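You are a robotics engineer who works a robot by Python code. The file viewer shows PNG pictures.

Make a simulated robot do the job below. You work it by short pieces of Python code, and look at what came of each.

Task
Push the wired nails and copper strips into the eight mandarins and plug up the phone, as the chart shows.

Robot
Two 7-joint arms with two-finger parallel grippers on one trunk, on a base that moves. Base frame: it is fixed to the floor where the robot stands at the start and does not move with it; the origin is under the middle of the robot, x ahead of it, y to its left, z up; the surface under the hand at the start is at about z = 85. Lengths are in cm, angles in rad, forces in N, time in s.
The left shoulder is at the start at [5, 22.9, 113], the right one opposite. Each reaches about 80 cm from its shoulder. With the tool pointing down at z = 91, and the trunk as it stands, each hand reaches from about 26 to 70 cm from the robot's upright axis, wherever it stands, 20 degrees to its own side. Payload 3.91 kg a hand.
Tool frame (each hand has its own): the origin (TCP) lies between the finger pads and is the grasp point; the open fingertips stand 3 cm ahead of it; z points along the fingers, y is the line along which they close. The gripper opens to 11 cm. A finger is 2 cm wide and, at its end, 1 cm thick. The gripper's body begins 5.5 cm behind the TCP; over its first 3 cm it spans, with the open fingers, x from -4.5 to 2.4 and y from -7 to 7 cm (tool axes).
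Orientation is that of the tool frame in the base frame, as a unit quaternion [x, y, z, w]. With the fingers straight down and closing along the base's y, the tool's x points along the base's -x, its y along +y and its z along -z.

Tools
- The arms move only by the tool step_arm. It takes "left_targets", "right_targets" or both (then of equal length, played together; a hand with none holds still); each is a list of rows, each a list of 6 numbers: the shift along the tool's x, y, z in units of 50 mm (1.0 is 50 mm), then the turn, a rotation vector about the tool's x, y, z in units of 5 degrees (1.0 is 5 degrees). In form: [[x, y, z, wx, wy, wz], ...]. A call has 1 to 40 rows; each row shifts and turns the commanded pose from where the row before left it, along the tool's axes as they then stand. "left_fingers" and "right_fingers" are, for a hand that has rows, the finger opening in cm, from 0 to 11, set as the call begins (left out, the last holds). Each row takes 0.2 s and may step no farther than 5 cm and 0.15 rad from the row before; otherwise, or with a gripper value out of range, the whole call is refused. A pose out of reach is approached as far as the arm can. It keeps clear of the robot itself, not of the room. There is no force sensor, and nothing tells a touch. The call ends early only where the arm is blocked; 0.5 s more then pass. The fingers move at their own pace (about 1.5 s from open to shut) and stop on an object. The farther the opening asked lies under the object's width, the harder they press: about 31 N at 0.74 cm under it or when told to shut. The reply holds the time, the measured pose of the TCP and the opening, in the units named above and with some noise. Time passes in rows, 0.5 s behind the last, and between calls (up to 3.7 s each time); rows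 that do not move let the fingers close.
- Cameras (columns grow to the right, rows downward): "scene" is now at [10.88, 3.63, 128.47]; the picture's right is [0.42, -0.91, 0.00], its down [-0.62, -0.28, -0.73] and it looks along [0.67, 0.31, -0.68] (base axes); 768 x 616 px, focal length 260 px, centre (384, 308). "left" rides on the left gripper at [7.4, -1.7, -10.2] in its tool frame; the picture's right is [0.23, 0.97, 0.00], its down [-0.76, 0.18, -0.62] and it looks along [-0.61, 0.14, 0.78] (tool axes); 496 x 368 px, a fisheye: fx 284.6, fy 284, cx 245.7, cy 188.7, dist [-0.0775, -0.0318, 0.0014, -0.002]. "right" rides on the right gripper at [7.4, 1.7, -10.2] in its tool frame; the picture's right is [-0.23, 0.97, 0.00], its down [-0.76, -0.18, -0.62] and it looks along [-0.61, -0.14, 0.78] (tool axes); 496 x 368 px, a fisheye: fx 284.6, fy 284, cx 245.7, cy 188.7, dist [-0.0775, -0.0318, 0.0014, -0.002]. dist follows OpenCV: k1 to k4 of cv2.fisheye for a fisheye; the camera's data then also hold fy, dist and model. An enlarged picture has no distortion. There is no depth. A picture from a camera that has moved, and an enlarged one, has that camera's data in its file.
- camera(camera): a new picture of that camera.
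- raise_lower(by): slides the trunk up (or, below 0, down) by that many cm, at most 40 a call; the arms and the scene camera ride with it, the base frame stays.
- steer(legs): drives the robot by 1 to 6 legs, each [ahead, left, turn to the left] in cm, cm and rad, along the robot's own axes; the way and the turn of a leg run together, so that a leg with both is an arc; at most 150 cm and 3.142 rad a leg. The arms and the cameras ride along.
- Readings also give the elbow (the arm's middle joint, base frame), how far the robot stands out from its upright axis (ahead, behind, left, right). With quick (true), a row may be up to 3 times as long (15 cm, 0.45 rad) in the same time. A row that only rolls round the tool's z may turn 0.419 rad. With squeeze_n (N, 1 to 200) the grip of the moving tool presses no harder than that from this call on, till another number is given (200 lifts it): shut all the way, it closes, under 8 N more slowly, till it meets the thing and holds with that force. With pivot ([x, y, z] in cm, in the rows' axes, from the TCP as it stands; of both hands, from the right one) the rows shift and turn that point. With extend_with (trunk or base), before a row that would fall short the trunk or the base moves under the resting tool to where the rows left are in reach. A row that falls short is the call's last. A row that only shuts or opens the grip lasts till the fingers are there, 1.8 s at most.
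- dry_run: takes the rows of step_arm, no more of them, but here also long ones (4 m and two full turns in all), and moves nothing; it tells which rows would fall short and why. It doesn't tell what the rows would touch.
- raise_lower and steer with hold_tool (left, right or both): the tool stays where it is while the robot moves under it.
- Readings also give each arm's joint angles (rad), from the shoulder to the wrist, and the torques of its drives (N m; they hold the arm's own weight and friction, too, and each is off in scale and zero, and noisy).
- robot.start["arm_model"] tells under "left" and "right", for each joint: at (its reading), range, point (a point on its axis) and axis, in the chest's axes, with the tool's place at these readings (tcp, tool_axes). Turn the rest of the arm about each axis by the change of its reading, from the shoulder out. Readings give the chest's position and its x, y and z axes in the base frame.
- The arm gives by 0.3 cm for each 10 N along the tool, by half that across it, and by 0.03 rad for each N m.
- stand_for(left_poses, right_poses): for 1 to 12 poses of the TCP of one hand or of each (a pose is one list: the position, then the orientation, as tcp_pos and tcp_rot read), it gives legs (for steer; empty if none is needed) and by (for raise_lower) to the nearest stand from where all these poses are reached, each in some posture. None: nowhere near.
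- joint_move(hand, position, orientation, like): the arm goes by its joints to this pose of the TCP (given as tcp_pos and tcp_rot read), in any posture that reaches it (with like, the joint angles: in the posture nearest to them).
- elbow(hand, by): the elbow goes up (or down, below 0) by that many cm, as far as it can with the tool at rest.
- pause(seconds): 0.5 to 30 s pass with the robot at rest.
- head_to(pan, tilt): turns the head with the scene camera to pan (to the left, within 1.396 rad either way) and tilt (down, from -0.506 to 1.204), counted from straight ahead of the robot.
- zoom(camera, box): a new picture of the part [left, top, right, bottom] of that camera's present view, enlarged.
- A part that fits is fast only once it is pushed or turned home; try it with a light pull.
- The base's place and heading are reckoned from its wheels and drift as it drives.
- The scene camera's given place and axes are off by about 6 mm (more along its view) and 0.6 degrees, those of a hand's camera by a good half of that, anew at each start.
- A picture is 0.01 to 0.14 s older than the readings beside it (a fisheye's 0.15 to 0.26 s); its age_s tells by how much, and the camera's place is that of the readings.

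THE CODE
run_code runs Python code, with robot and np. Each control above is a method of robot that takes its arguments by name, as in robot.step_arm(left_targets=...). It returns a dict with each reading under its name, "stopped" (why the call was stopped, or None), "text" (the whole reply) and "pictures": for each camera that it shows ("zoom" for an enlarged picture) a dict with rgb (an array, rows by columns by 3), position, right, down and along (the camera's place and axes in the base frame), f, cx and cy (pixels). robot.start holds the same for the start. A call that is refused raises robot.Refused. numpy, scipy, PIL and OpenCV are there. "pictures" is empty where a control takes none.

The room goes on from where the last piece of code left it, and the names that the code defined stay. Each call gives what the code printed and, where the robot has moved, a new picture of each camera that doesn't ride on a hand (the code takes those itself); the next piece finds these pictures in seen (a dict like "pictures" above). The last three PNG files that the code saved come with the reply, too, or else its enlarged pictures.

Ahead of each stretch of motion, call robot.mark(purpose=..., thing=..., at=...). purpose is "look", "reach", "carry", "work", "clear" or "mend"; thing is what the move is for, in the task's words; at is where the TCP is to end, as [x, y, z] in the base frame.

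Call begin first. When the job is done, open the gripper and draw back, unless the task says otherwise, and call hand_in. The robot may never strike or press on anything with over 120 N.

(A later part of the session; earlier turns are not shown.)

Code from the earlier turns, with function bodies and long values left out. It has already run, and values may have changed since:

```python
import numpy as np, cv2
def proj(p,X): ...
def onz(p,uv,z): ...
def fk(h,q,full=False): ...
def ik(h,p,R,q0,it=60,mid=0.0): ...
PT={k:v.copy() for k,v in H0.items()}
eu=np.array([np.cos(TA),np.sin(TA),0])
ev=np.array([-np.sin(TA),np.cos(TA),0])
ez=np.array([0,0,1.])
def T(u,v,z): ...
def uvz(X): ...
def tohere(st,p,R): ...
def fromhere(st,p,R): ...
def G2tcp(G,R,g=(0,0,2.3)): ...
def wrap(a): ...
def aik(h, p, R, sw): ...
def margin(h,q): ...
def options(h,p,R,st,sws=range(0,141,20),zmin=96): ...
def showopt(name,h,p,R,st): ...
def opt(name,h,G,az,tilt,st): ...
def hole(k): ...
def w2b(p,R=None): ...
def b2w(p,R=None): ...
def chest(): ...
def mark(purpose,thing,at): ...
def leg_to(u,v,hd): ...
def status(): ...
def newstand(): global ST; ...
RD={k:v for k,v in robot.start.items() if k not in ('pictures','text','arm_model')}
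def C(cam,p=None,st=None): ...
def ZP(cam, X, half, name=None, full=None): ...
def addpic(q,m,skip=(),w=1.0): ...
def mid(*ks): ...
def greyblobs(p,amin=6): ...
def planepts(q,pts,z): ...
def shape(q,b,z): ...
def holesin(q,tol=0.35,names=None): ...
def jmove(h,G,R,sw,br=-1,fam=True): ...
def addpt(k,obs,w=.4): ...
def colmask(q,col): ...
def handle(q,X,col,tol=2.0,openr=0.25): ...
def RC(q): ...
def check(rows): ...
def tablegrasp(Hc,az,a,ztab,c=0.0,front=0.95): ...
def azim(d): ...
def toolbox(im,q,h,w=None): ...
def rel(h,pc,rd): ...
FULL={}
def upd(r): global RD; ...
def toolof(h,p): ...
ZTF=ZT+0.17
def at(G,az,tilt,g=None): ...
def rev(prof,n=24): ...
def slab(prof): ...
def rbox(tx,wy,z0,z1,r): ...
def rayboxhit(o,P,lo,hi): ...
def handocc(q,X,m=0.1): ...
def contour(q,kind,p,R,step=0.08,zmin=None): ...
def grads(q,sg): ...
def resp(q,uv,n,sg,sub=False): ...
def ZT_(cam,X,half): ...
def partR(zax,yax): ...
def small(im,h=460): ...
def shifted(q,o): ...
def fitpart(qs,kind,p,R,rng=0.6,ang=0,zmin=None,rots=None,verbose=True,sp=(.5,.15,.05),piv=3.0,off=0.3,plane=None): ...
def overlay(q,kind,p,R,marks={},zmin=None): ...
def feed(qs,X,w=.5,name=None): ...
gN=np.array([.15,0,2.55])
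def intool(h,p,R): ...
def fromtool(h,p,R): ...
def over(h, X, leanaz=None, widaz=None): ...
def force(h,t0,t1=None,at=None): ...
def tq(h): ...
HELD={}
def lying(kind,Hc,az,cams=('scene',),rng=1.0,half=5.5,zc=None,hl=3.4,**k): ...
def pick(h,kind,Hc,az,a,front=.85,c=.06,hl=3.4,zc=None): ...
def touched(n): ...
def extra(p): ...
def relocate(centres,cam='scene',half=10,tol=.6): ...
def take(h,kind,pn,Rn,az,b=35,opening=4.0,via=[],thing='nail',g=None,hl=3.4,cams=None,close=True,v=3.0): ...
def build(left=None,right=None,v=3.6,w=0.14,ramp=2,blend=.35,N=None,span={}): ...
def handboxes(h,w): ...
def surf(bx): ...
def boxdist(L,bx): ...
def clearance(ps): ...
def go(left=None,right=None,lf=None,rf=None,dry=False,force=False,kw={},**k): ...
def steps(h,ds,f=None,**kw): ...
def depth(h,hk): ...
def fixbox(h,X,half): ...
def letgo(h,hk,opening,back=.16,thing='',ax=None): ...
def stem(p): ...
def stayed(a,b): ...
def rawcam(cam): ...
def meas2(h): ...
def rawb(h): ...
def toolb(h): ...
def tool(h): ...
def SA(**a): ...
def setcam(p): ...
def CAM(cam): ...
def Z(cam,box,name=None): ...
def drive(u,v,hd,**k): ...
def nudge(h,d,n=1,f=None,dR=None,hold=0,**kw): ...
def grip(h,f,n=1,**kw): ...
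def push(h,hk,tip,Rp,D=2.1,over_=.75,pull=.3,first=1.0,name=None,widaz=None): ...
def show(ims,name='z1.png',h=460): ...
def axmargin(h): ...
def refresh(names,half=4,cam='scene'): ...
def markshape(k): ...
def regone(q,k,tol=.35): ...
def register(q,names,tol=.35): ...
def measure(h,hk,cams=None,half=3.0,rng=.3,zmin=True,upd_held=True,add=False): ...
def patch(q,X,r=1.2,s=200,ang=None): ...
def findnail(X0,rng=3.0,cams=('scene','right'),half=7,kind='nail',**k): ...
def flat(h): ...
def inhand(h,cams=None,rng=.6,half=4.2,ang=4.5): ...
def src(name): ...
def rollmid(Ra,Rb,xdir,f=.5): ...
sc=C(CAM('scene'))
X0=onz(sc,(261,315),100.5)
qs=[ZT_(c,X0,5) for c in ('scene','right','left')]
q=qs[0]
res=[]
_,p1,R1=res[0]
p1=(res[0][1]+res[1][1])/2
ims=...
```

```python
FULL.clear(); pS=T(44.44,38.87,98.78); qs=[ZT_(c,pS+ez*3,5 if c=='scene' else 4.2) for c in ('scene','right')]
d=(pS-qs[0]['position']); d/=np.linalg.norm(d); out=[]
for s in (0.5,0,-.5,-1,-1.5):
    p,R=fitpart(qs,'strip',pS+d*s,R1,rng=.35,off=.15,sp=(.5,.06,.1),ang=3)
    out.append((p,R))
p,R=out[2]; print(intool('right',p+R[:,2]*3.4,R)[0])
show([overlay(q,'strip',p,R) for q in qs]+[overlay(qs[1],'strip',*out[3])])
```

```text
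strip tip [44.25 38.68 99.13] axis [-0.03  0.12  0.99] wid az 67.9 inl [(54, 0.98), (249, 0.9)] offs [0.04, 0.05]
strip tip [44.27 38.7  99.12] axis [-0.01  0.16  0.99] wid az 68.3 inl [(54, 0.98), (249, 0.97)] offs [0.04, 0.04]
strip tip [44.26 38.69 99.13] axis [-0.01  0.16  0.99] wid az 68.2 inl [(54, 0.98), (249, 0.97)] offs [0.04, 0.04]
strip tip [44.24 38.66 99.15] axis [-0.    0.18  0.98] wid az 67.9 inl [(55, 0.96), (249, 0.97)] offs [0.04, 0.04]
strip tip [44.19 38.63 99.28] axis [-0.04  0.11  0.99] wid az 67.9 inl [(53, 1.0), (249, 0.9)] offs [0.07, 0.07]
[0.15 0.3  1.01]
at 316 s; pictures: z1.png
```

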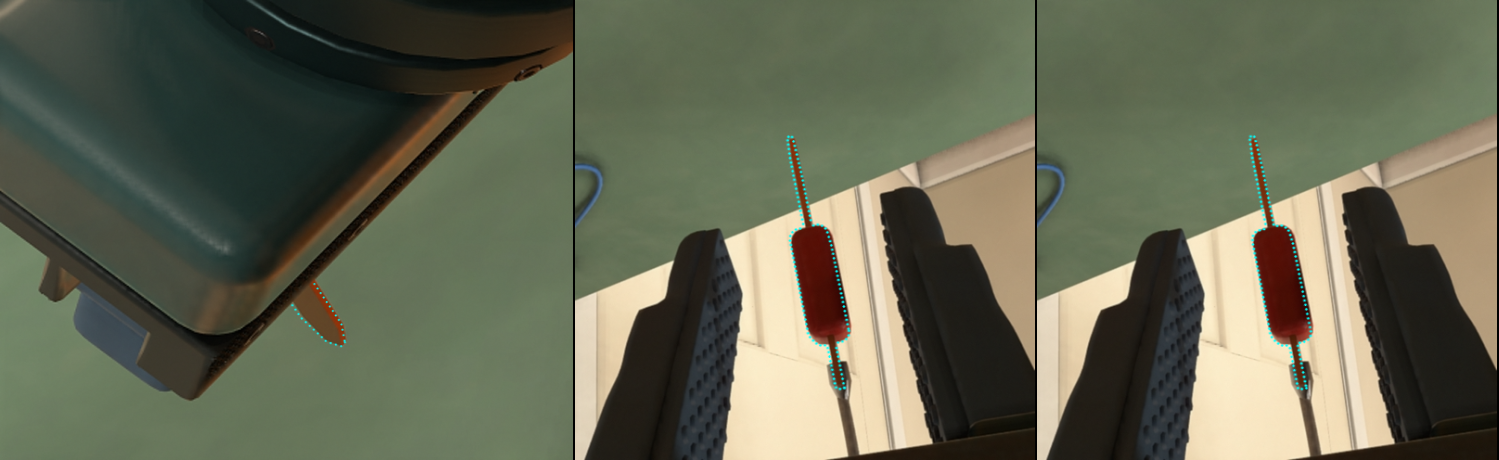

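```python
p,R=out[2]; gR=np.array([.05,0,2.6]); a,_=intool('right',p+R[:,2]*3.4,R); P,Rt=tool('right')
r=go(right=[(P+Rt@(a-gR),Rt)],rf=2.0,v=1.0)
FULL.clear(); qs=[ZT_(c,p+ez*3,5 if c=='scene' else 4.2) for c in ('scene','right')]
p,R=fitpart(qs,'strip',p,R,rng=.4,off=.15,sp=(.5,.06,.1),ang=3); a,b=intool('right',p+R[:,2]*3.4,R); print(a)
ims=[overlay(q,'strip',p,R) for q in qs]
if np.linalg.norm(a-gR)<.4:
    grip('right',0); P,Rt=tool('right'); p2=p-Rt[:,1]*((p+R[:,2]*3.4-P)@Rt[:,1]); a,b=intool('right',p2,R)
    yy=b[:,1].copy(); yy[1]=0; HELD['right']=('strip',a,partR(b[:,2],yy)); FULL.clear(); ims+=inhand('right')
show(ims)
```

```text
clear: hands 5.6 @ 0 {'left': (np.float64(24.5), '4n', 0), 'right': (np.float64(8.5), '4n', 0)} of 4
right 4 rows; err [-0.03 -0.03 -0.  ] 0.04 deg w 2.06 q [ 1.75  0.05 -1.52  1.82  1.36 -1.09  0.65] elb [ 43.  -2. 119.]
strip tip [44.29 38.67 99.24] axis [-0.03  0.13  0.99] wid az 68.4 inl [(54, 1.0), (247, 0.86)] offs [0.07, 0.07]
[ 0.05 -0.04  2.45]
right grip 0.79
strip tip [44.16 38.82 99.11] axis [0.01 0.12 0.99] wid az 66.2 inl [(55, 1.0), (112, 0.98)] offs [0.07, 0.07]
right in hand [2.3  0.03 5.14] slip [-0.01  0.04  0.16] 2.6 b 42.1
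  margin [0.26 1.6 ]
at 318 s; pictures: scene, z1.png
```

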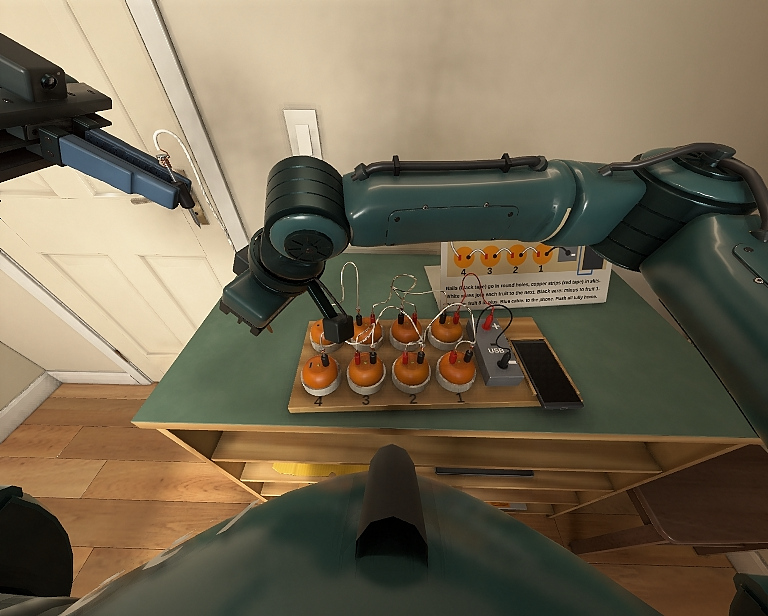

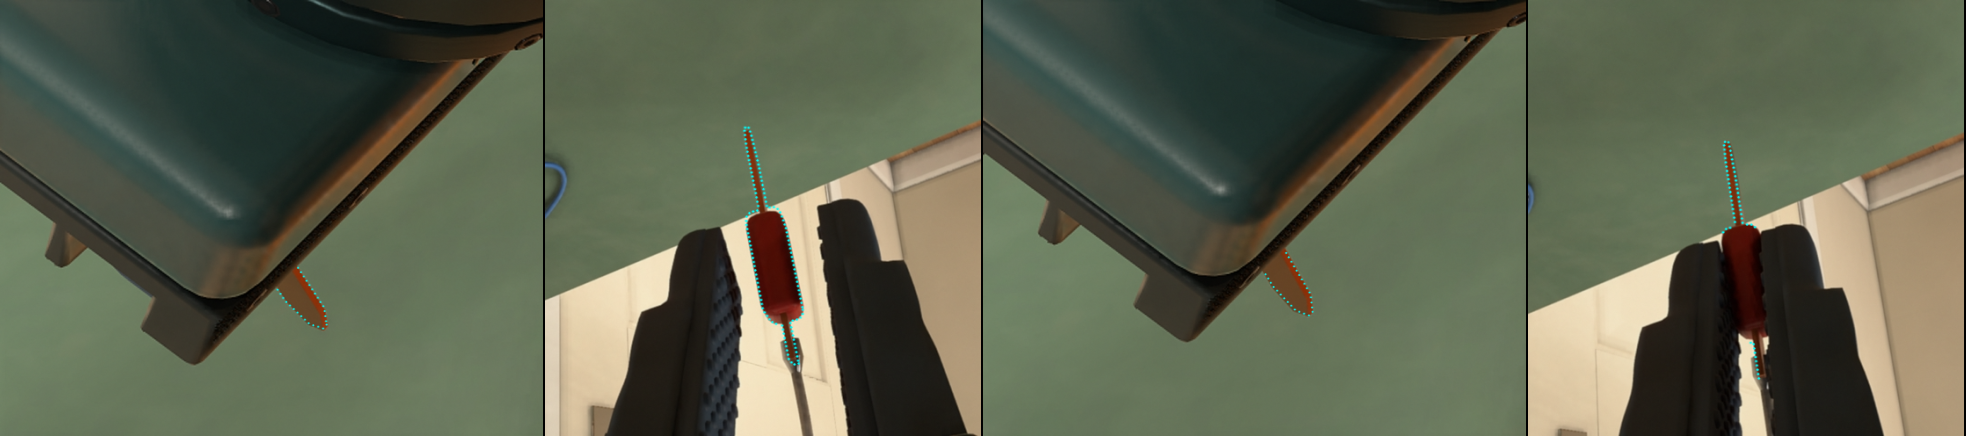

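```python
print(src('handboxes'),src('boxdist'))
sc=C(CAM('scene')); O=sc['position']
def viewclear(h,ps,X,O=O):
    P,R=ps; pts=O+(X-O)*np.linspace(.1,1,80)[:,None]; B=handboxes(h,1.0); d=boxdist((pts-P)@R,B)
    q,e,er=ik(h,chest()[1].T@(P-chest()[0]),chest()[1].T@R,RD[h+'_joint angles'],mid=.02); J=fk(h,q,True)[2]@chest()[1].T+chest()[0]
    seg=J[3]+(J[5]-J[3])*np.linspace(0,1,20)[:,None]; d2=np.linalg.norm(pts[:,None]-seg[None],axis=2).min()-5
    return round(float(d),1),round(float(d2),1),round(e,2)
refresh(['4s'])
for u,v,z,l in [(41,37,96,-100),(41,37,96,-120),(40,36,95,-140),(41,36,95,-160),(42,35,95,-175),(42,39,96,-120),(42,39,96,-140),(40,39,96,-100),(39,35,96,-100),(39,38,94,-110),(41,41,94,-110)]:
    ps=over('right',T(u,v,z),leanaz=l); print(u,v,z,l,viewclear('right',ps,PT['5n']+ez*.7))
```

```text
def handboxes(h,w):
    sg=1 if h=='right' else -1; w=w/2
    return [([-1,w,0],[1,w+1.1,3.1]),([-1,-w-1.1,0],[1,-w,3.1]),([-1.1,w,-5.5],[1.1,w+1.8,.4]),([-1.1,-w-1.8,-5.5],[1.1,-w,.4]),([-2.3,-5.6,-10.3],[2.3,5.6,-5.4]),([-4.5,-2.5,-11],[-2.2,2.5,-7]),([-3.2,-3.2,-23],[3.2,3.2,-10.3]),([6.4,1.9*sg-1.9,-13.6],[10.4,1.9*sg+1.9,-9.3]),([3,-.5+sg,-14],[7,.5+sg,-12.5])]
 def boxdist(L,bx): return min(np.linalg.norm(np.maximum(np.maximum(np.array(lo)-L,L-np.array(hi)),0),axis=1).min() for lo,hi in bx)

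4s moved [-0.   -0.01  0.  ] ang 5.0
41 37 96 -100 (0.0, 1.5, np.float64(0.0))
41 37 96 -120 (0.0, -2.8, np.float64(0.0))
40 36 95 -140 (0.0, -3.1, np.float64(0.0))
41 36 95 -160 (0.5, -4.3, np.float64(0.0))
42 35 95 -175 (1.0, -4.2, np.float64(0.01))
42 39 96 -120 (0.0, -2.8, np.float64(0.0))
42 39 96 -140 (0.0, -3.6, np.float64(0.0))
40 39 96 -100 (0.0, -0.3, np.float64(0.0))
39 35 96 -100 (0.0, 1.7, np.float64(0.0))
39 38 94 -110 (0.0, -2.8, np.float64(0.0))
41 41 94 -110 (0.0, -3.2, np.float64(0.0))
at 318 s; pictures: 1102_zoom.png
```

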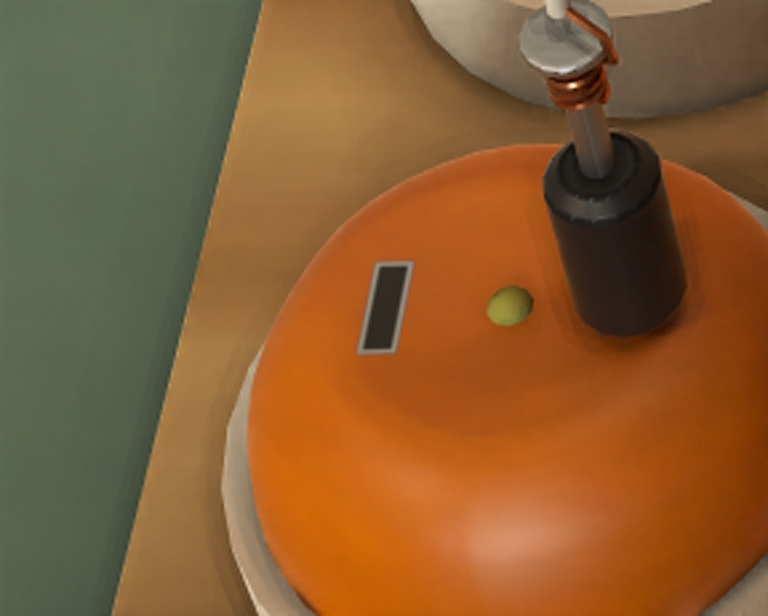

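```python
refresh(['5n'])
Lw=[over('left',PT['5n']+ez*7+ev*3,leanaz=95),over('left',PT['5n']+ez*.8,leanaz=95)]
Rw=[over('right',T(42,36,96.5),leanaz=-172)]
mark('carry','nail to the hole of fruit 5',Lw[-1][0])
ps=go(left=Lw,right=Rw,dry=True,span={'right':(0,.75)},v=3.2)
print(ps['left'][-1][0]+ps['left'][-1][1]@[8.4,-1.7,-11.5])
```

```text
5n moved [0.04 0.07 0.  ] ang -78.6
clear: hands 4.6 @ 2 {'left': (np.float64(1.7), '5s', 13), 'right': (np.float64(4.4), '4n', 9)} of 14
DRY 14 rows: every row is in reach
[34.24 63.18 96.36]
at 318 s; pictures: scene, 1103_zoom.png
```

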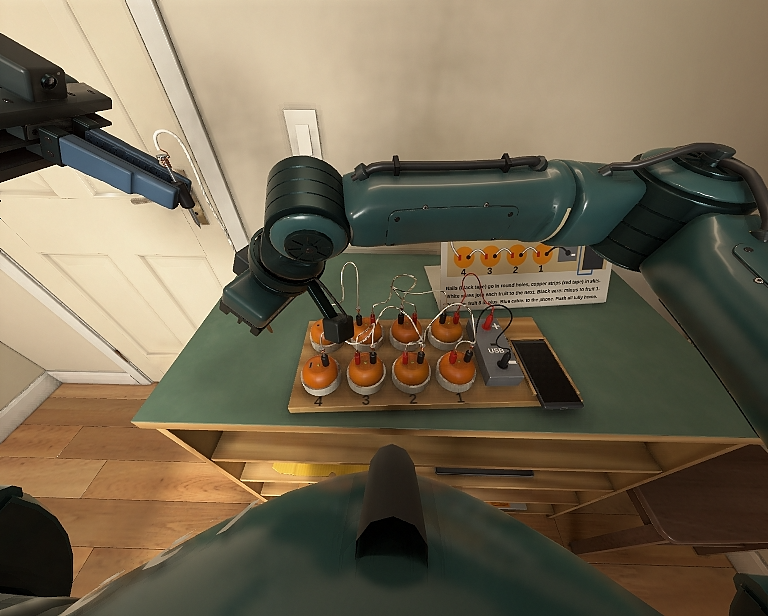

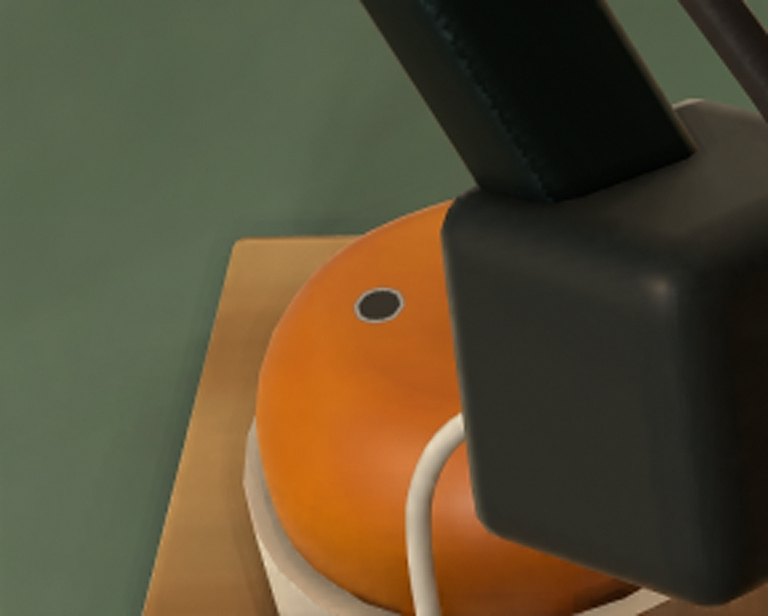

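```python
r=go(left=Lw,right=Rw,span={'right':(0,.75)},v=3.2)
FULL.clear(); pn,Rn,ims=measure('left','5n',cams=('scene','left','right'),rng=.45); ims+=inhand('right',cams=('right','left')); show(ims)
```

```text
clear: hands 4.6 @ 2 {'left': (np.float64(1.7), '5s', 13), 'right': (np.float64(4.4), '4n', 9)} of 14
left 14 rows; err [-0.07  0.03 -0.01] 0.11 deg w 1.04 q [ 1.66  1.13 -1.87  1.82  2.54 -0.83 -1.31] elb [ 28.  71. 114.]
right 14 rows; err [-0.05 -0.03  0.  ] 0.1 deg w 0.79 q [ 1.83 -0.27 -1.62  1.86  1.12 -1.7   1.99] elb [ 41.   7. 121.]
nail tip [52.62 35.05 92.04] axis [0.01 0.02 1.  ] wid az 4.3 inl [(123, 0.85), (78, 0.9)] offs [0.0, 0.0]
left 5n tip-hole [-0.26 -0.08  0.73] tilt [0.4 1.2] slip [-0.01 -0.16  0.12] 1.3 [('scene', {'none': 0.15}, None), ('left', {'5n': 0.91}, [0.19, 0.14]), ('right', {'5n': 0.82}, [0.02, 0.09])]
strip tip [42.22 35.91 96.49] axis [-0.03  0.    1.  ] wid az 4.0 inl [(108, 0.93), (123, 0.87)] offs [0.0, 0.01]
right in hand [ 2.11 -0.07  5.33] slip [-0.19 -0.06  0.19] 2.0 b 40.4
  margin [0.29 1.59]
at 321 s; pictures: scene, z1.png
```

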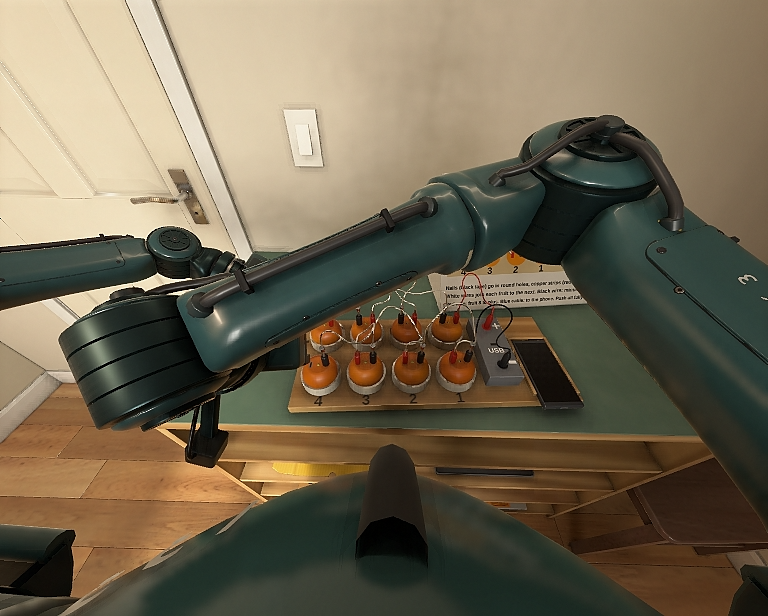

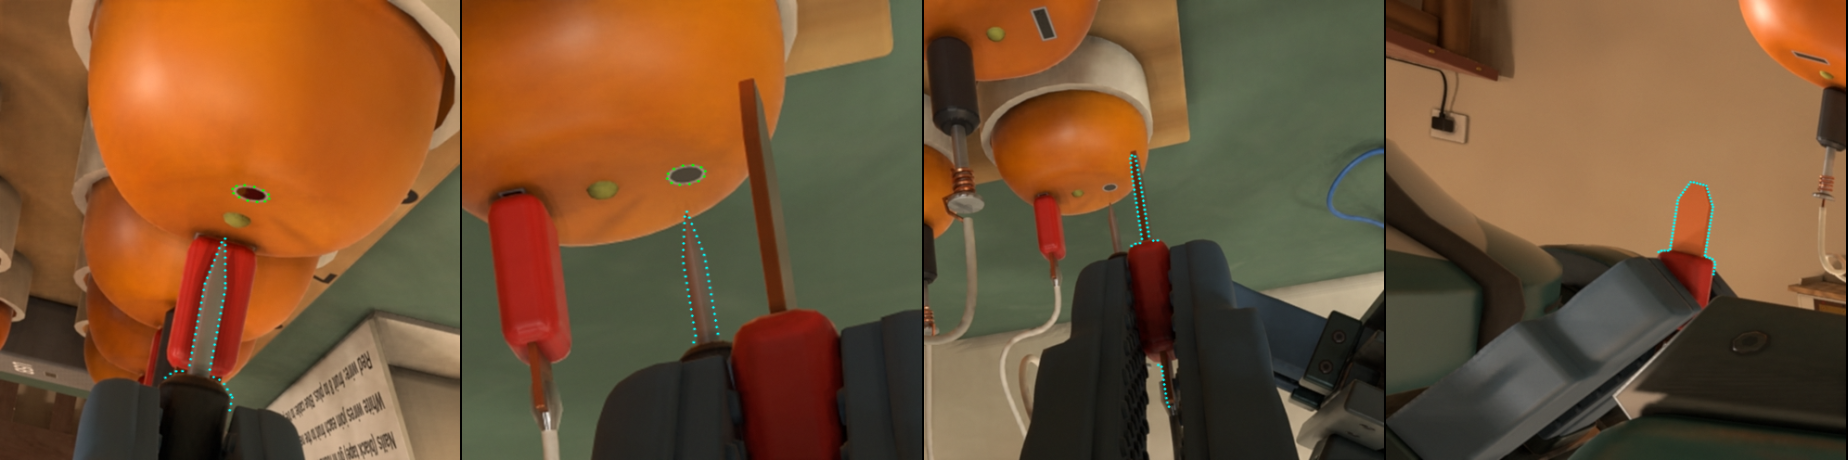

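```python
ims=push('left','5n',pn,Rn,name='push nail into fruit 5',over_=.7); ims[-1]=ZT_('right',PT['5n']+ez*1.2,3.5); show(ims)
```

```text
left 5n by arm [-0.03  0.   -0.98] F [0.22 0.57 0.  ] turned [ 1.2 -0.4  0. ]
  asked [ 0.   0.  -1.8] got [ 0.03  0.1  -1.27] w 1.04
   left 5n by arm [-0.03  0.06 -2.2 ] F [ 0.07 -0.18 -9.62]
  asked [0. 0. 1.] got [ 0.08 -0.03  0.34] w 1.04
   left 5n by arm [ 0.04  0.08 -1.89] F [-0.35  0.45  1.09]
no stem
at 325 s; pictures: scene, z1.png
```

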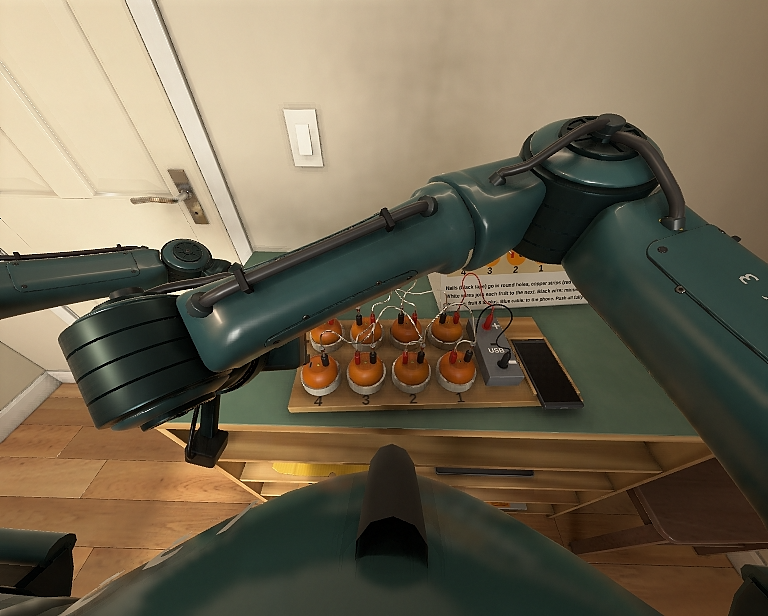

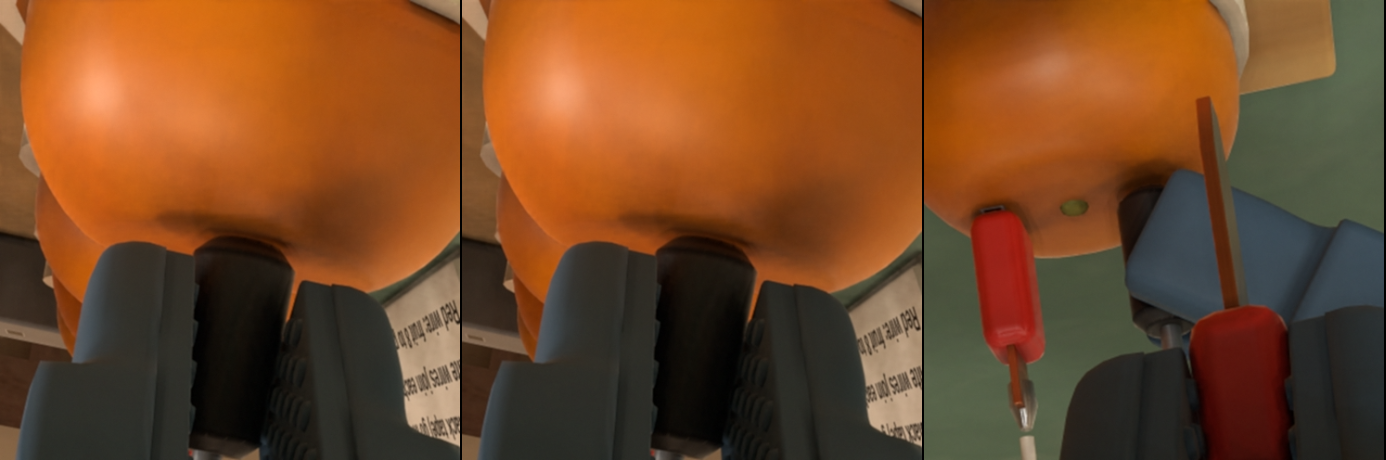

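```python
FULL.clear(); q=ZT_('right',PT['5n']+ez*1.2,3.0); q2=ZT_('left',PT['5n']+ez*.5,1.6); q3=ZT_('scene',mid('5n','5s'),5)
im=q['rgb'].copy()
for k in ('5s','5n'):
    for u in proj(q,markshape(k)[0][::2]): cv2.circle(im,(int(u[0]),int(u[1])),1,(0,255,0),-1)
show([im,q2,q3],h=560)
```

```text
at 325 s; pictures: z1.png
```

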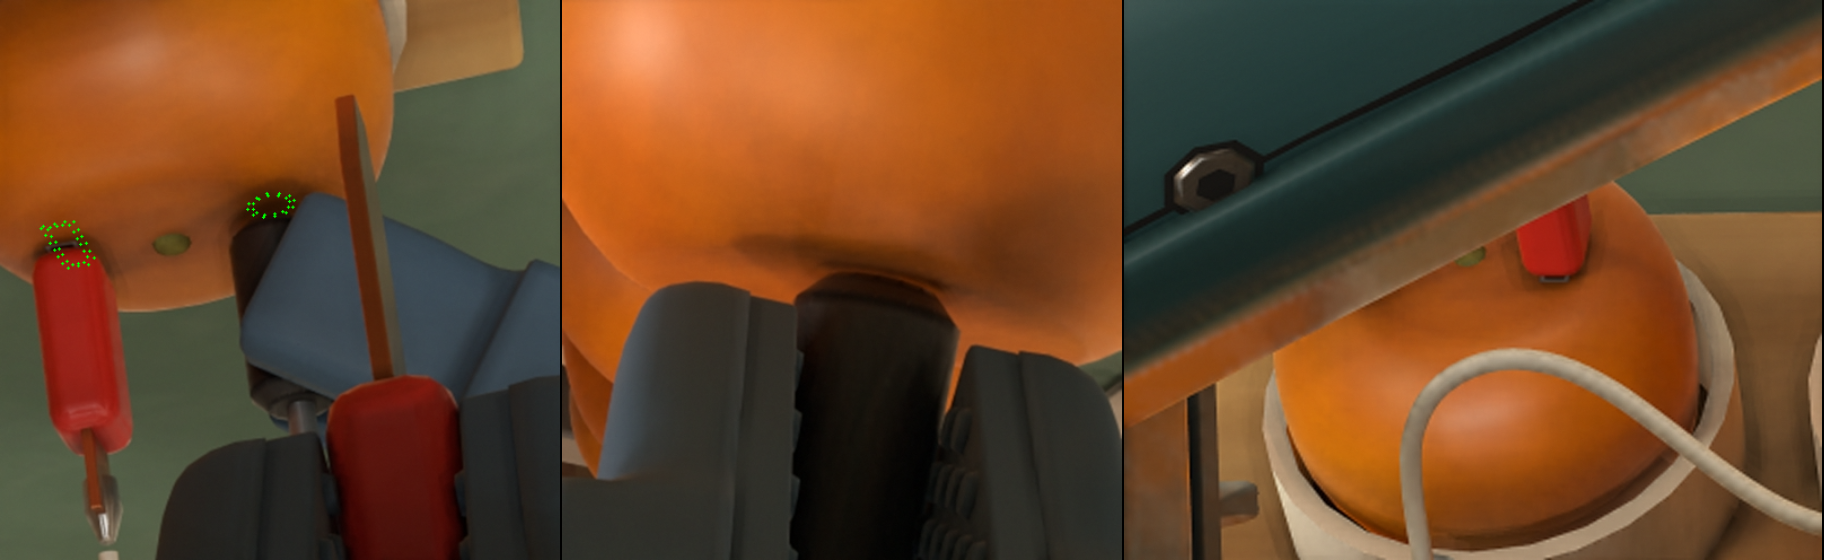

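```python
letgo('left','5n',2.6,back=.32,thing='nail in fruit 5')
Pl,Rl=tool('left')
Lw=[(Pl-Rl[:,2]*4,Rl),at(T(46,46.5,102),95,-38,gN)]
wz=5.0
Rw=[over('right',PT['4s']+ez*.8,widaz=wz,leanaz=-175)]
mark('carry','copper strip to the slit of fruit 4',Rw[-1][0])
r=go(left=Lw,right=Rw,span={'right':(.3,1)},v=2.5)
FULL.clear(); ps_,Rs_,ims=measure('right','4s',cams=('right','left'),rng=.45); show(ims+[ZT_('right',PT['5n']+ez*1.2,3.5)])
```

```text
asked [ 0.    0.   -0.32] got [ 0.01 -0.04 -0.21] w 1.04
left grip 2.65
clear: hands 5.3 @ 0 {'left': (np.float64(0.6), '5n', 0), 'right': (np.float64(0.8), '4n', 8)} of 9
left 9 rows; err [-0.08  0.15 -0.05] 0.21 deg w 2.65 q [ 1.95  1.44 -1.8   1.99  2.22 -1.29 -0.98] elb [ 18.  74. 115.]
right 9 rows; err [-0.03  0.03 -0.06] 0.07 deg w 0.79 q [ 1.76 -0.21 -1.72  1.89  1.04 -1.61  1.98] elb [ 42.   6. 118.]
strip tip [43.58 34.48 92.12] axis [ 0.02 -0.01  1.  ] wid az 4.3 inl [(114, 0.96), (77, 0.99)] offs [0.01, 0.01]
right 4s tip-hole [-0.29  0.18  0.81] tilt [ 1.4 -0.3] slip [ 0.13  0.21 -0.2 ] 1.7 [('right', {'4s': 0.85}, [-0.16, 0.0]), ('left', {'4s': 0.93}, [-0.24, 0.11])]
at 328 s; pictures: scene, z1.png
```

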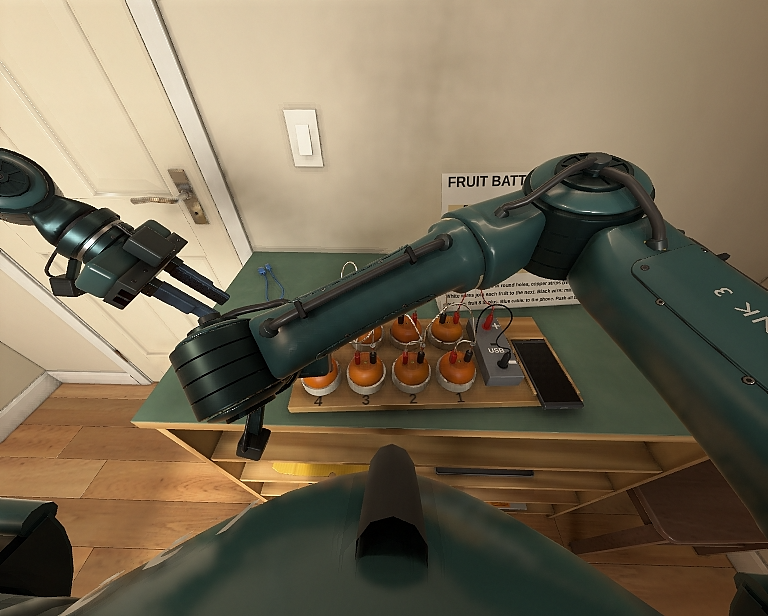

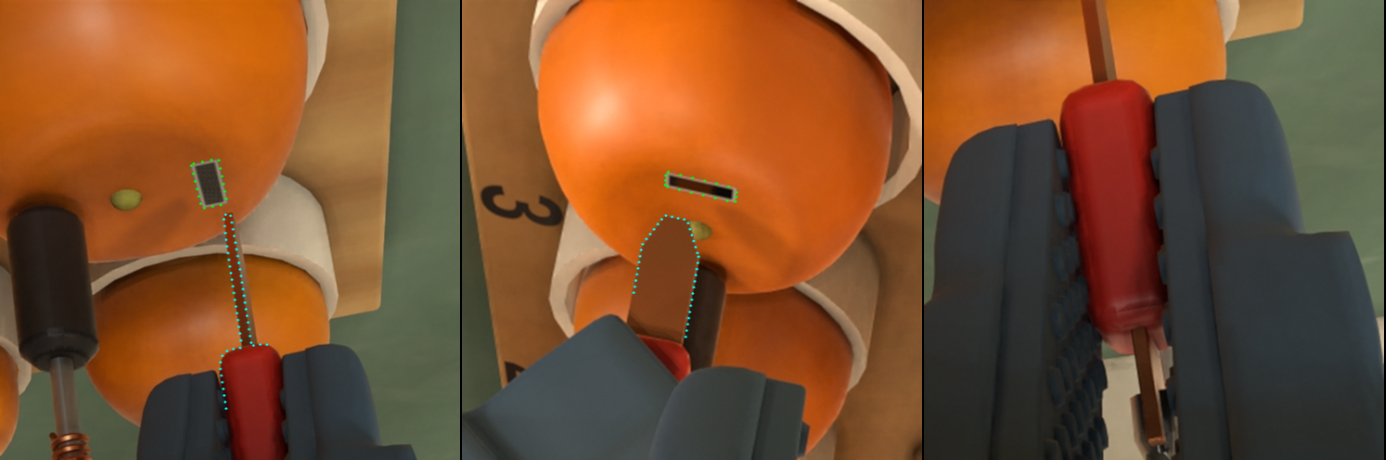

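```python
ims=push('right','4s',ps_,Rs_,name='push copper strip into fruit 4',widaz=wz,over_=.7); ims[-1]=ZT_('left',PT['4s']+ez*1.2,3.5); show(ims)
```

```text
right 4s by arm [-0.    0.01 -1.01] F [ 1.    0.32 -1.9 ] turned [-0.3 -1.4  0.7]
  asked [ 0.   0.  -1.8] got [ 0.04 -0.01 -1.12] w 0.79
   right 4s by arm [ 0.09  0.02 -2.13] F [  0.74   0.82 -19.47]
  asked [0. 0. 1.] got [ 0.04 -0.07  0.29] w 0.79
   right 4s by arm [ 0.08 -0.04 -1.86] F [-0.09 -0.53  1.78]
fruit shift against the hand 0.004 cm
at 332 s; pictures: scene, z1.png
```

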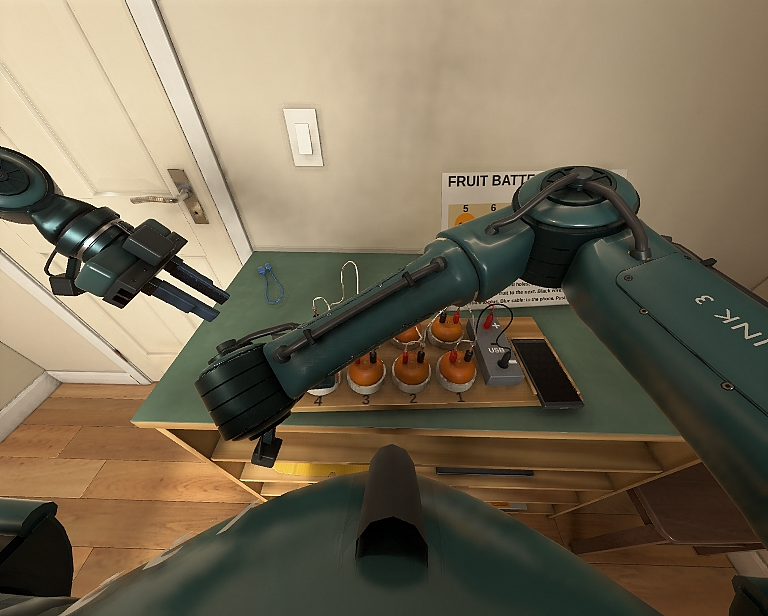

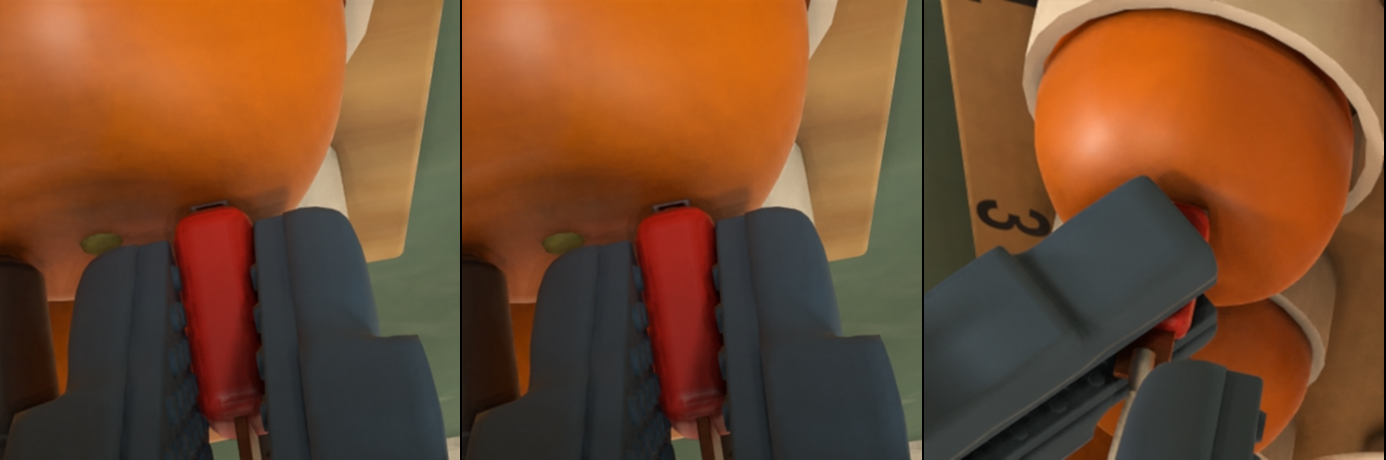

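```python
FULL.clear(); sc=C(CAM('scene'))
XA=onz(sc,(261,271),85.3); XC=onz(sc,(268,266),85.2); print(uvz(XA),uvz(XC))
qa=ZT_('scene',(XA+XC)/2,5); qb=ZT_('scene',PT['usb']+ez*2,9); qc=ZT_('scene',T(42,-8,87),7)
show([qa,qb],'a.png',h=616); show([qc,ZT_('scene',T(47,-3,87),18)],'b.png',h=616)
```

```text
[77.73 58.54 85.3 ] [80.41 57.6  85.2 ]
at 332 s; pictures: a.png, b.png
```

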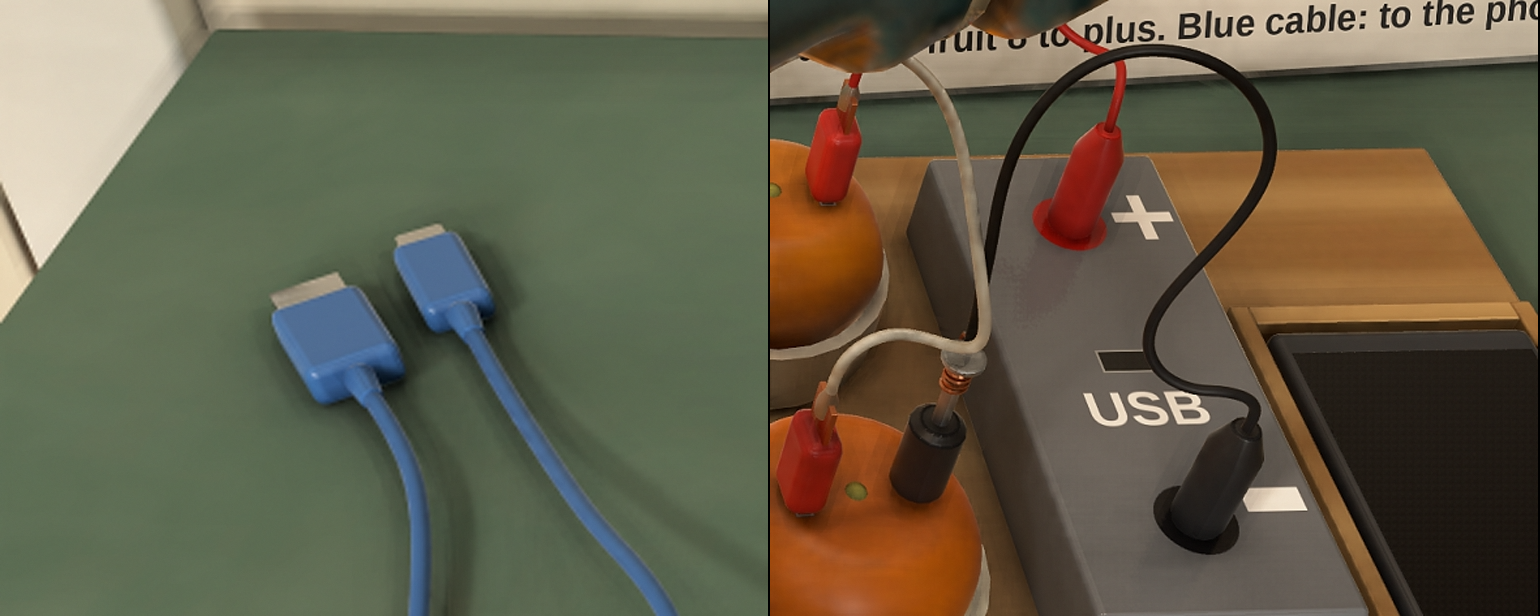

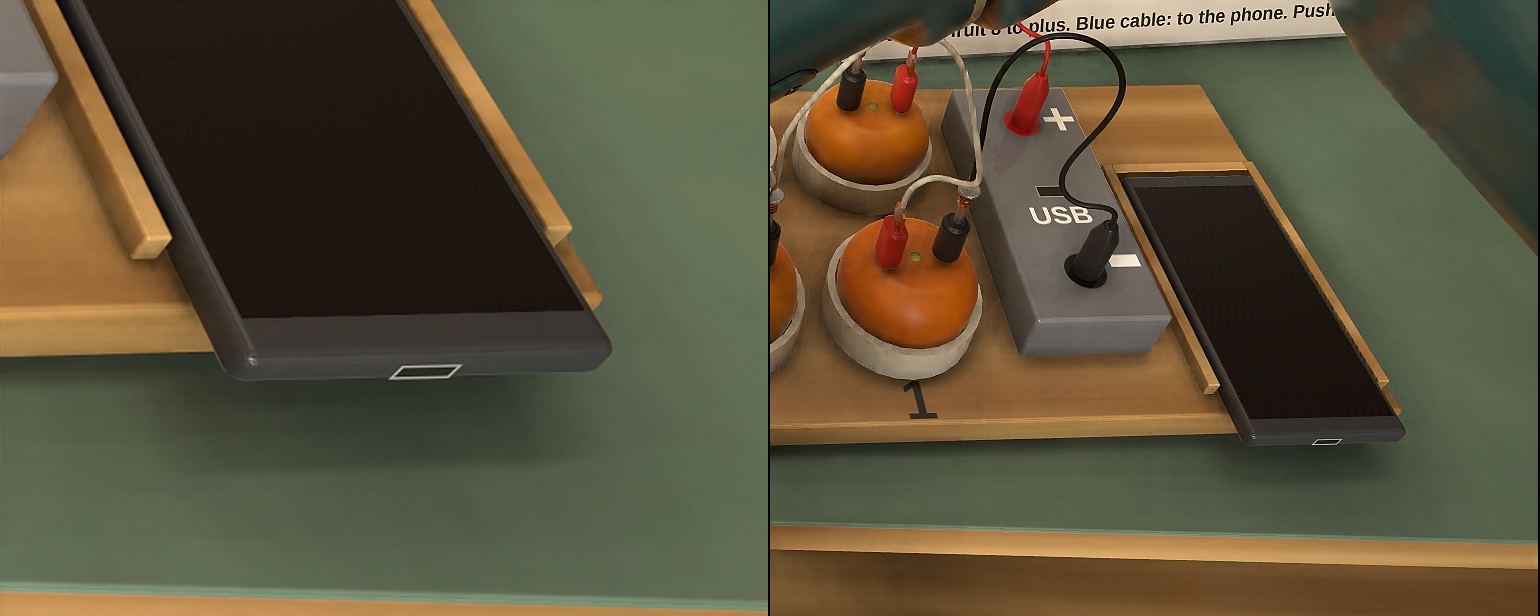

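```python
def topview(q,c,half,z,s=40,grid=1):
    n=int(2*half*s); g=(np.arange(n)+.5)/s-half; U,V=np.meshgrid(c[0]-g,c[1]-g,indexing='ij')
    X=U[...,None]*eu+V[...,None]*ev+ez*z; uv=proj(q,X).astype(np.float32)-.5
    im=cv2.remap(np.ascontiguousarray(q['rgb']),uv[...,0],uv[...,1],cv2.INTER_CUBIC)
    for k in np.arange(np.ceil((c[0]-half)/grid)*grid,c[0]+half,grid):
        y=int((c[0]+half-k)*s); cv2.line(im,(0,y),(8,y),(255,255,0),1); cv2.putText(im,'%g'%k,(10,y+4),0,.35,(255,255,0),1)
    for k in np.arange(np.ceil((c[1]-half)/grid)*grid,c[1]+half,grid):
        x=int((c[1]+half-k)*s); cv2.line(im,(x,0),(x,8),(255,255,0),1); cv2.putText(im,'%g'%k,(x-8,20),0,.35,(255,255,0),1)
    return im
qa=ZT_('scene',(XA+XC)/2,6); qa2=ZT_('scene',T(73,54,85),14)
show([topview(qa,(79,58),6,ZTF+.65,s=55),topview(qa2,(74,54),13,ZTF+.2,s=25,grid=2)],'a.png',h=660)
for px in [(570,545),(640,470),(768,440),(768,560)]: print(px,uvz(onz(sc,px,45)).round(0),uvz(onz(sc,px,0)).round(0))
qc=ZT_('scene',T(41.5,-8,87.3),2.2); show([qc,ZT_('scene',(XA+XC)/2,3)],'b.png',h=616)
```

```text
(570, 545) [ 28. -24.  45.] [ 32. -48.   0.]
(640, 470) [ 45. -51.  45.] [ 59. -89.   0.]
(768, 440) [ 56. -95.  45.] [  75. -158.    0.]
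(768, 560) [ 28. -69.  45.] [  32. -117.    0.]
at 332 s; pictures: a.png, b.png
```

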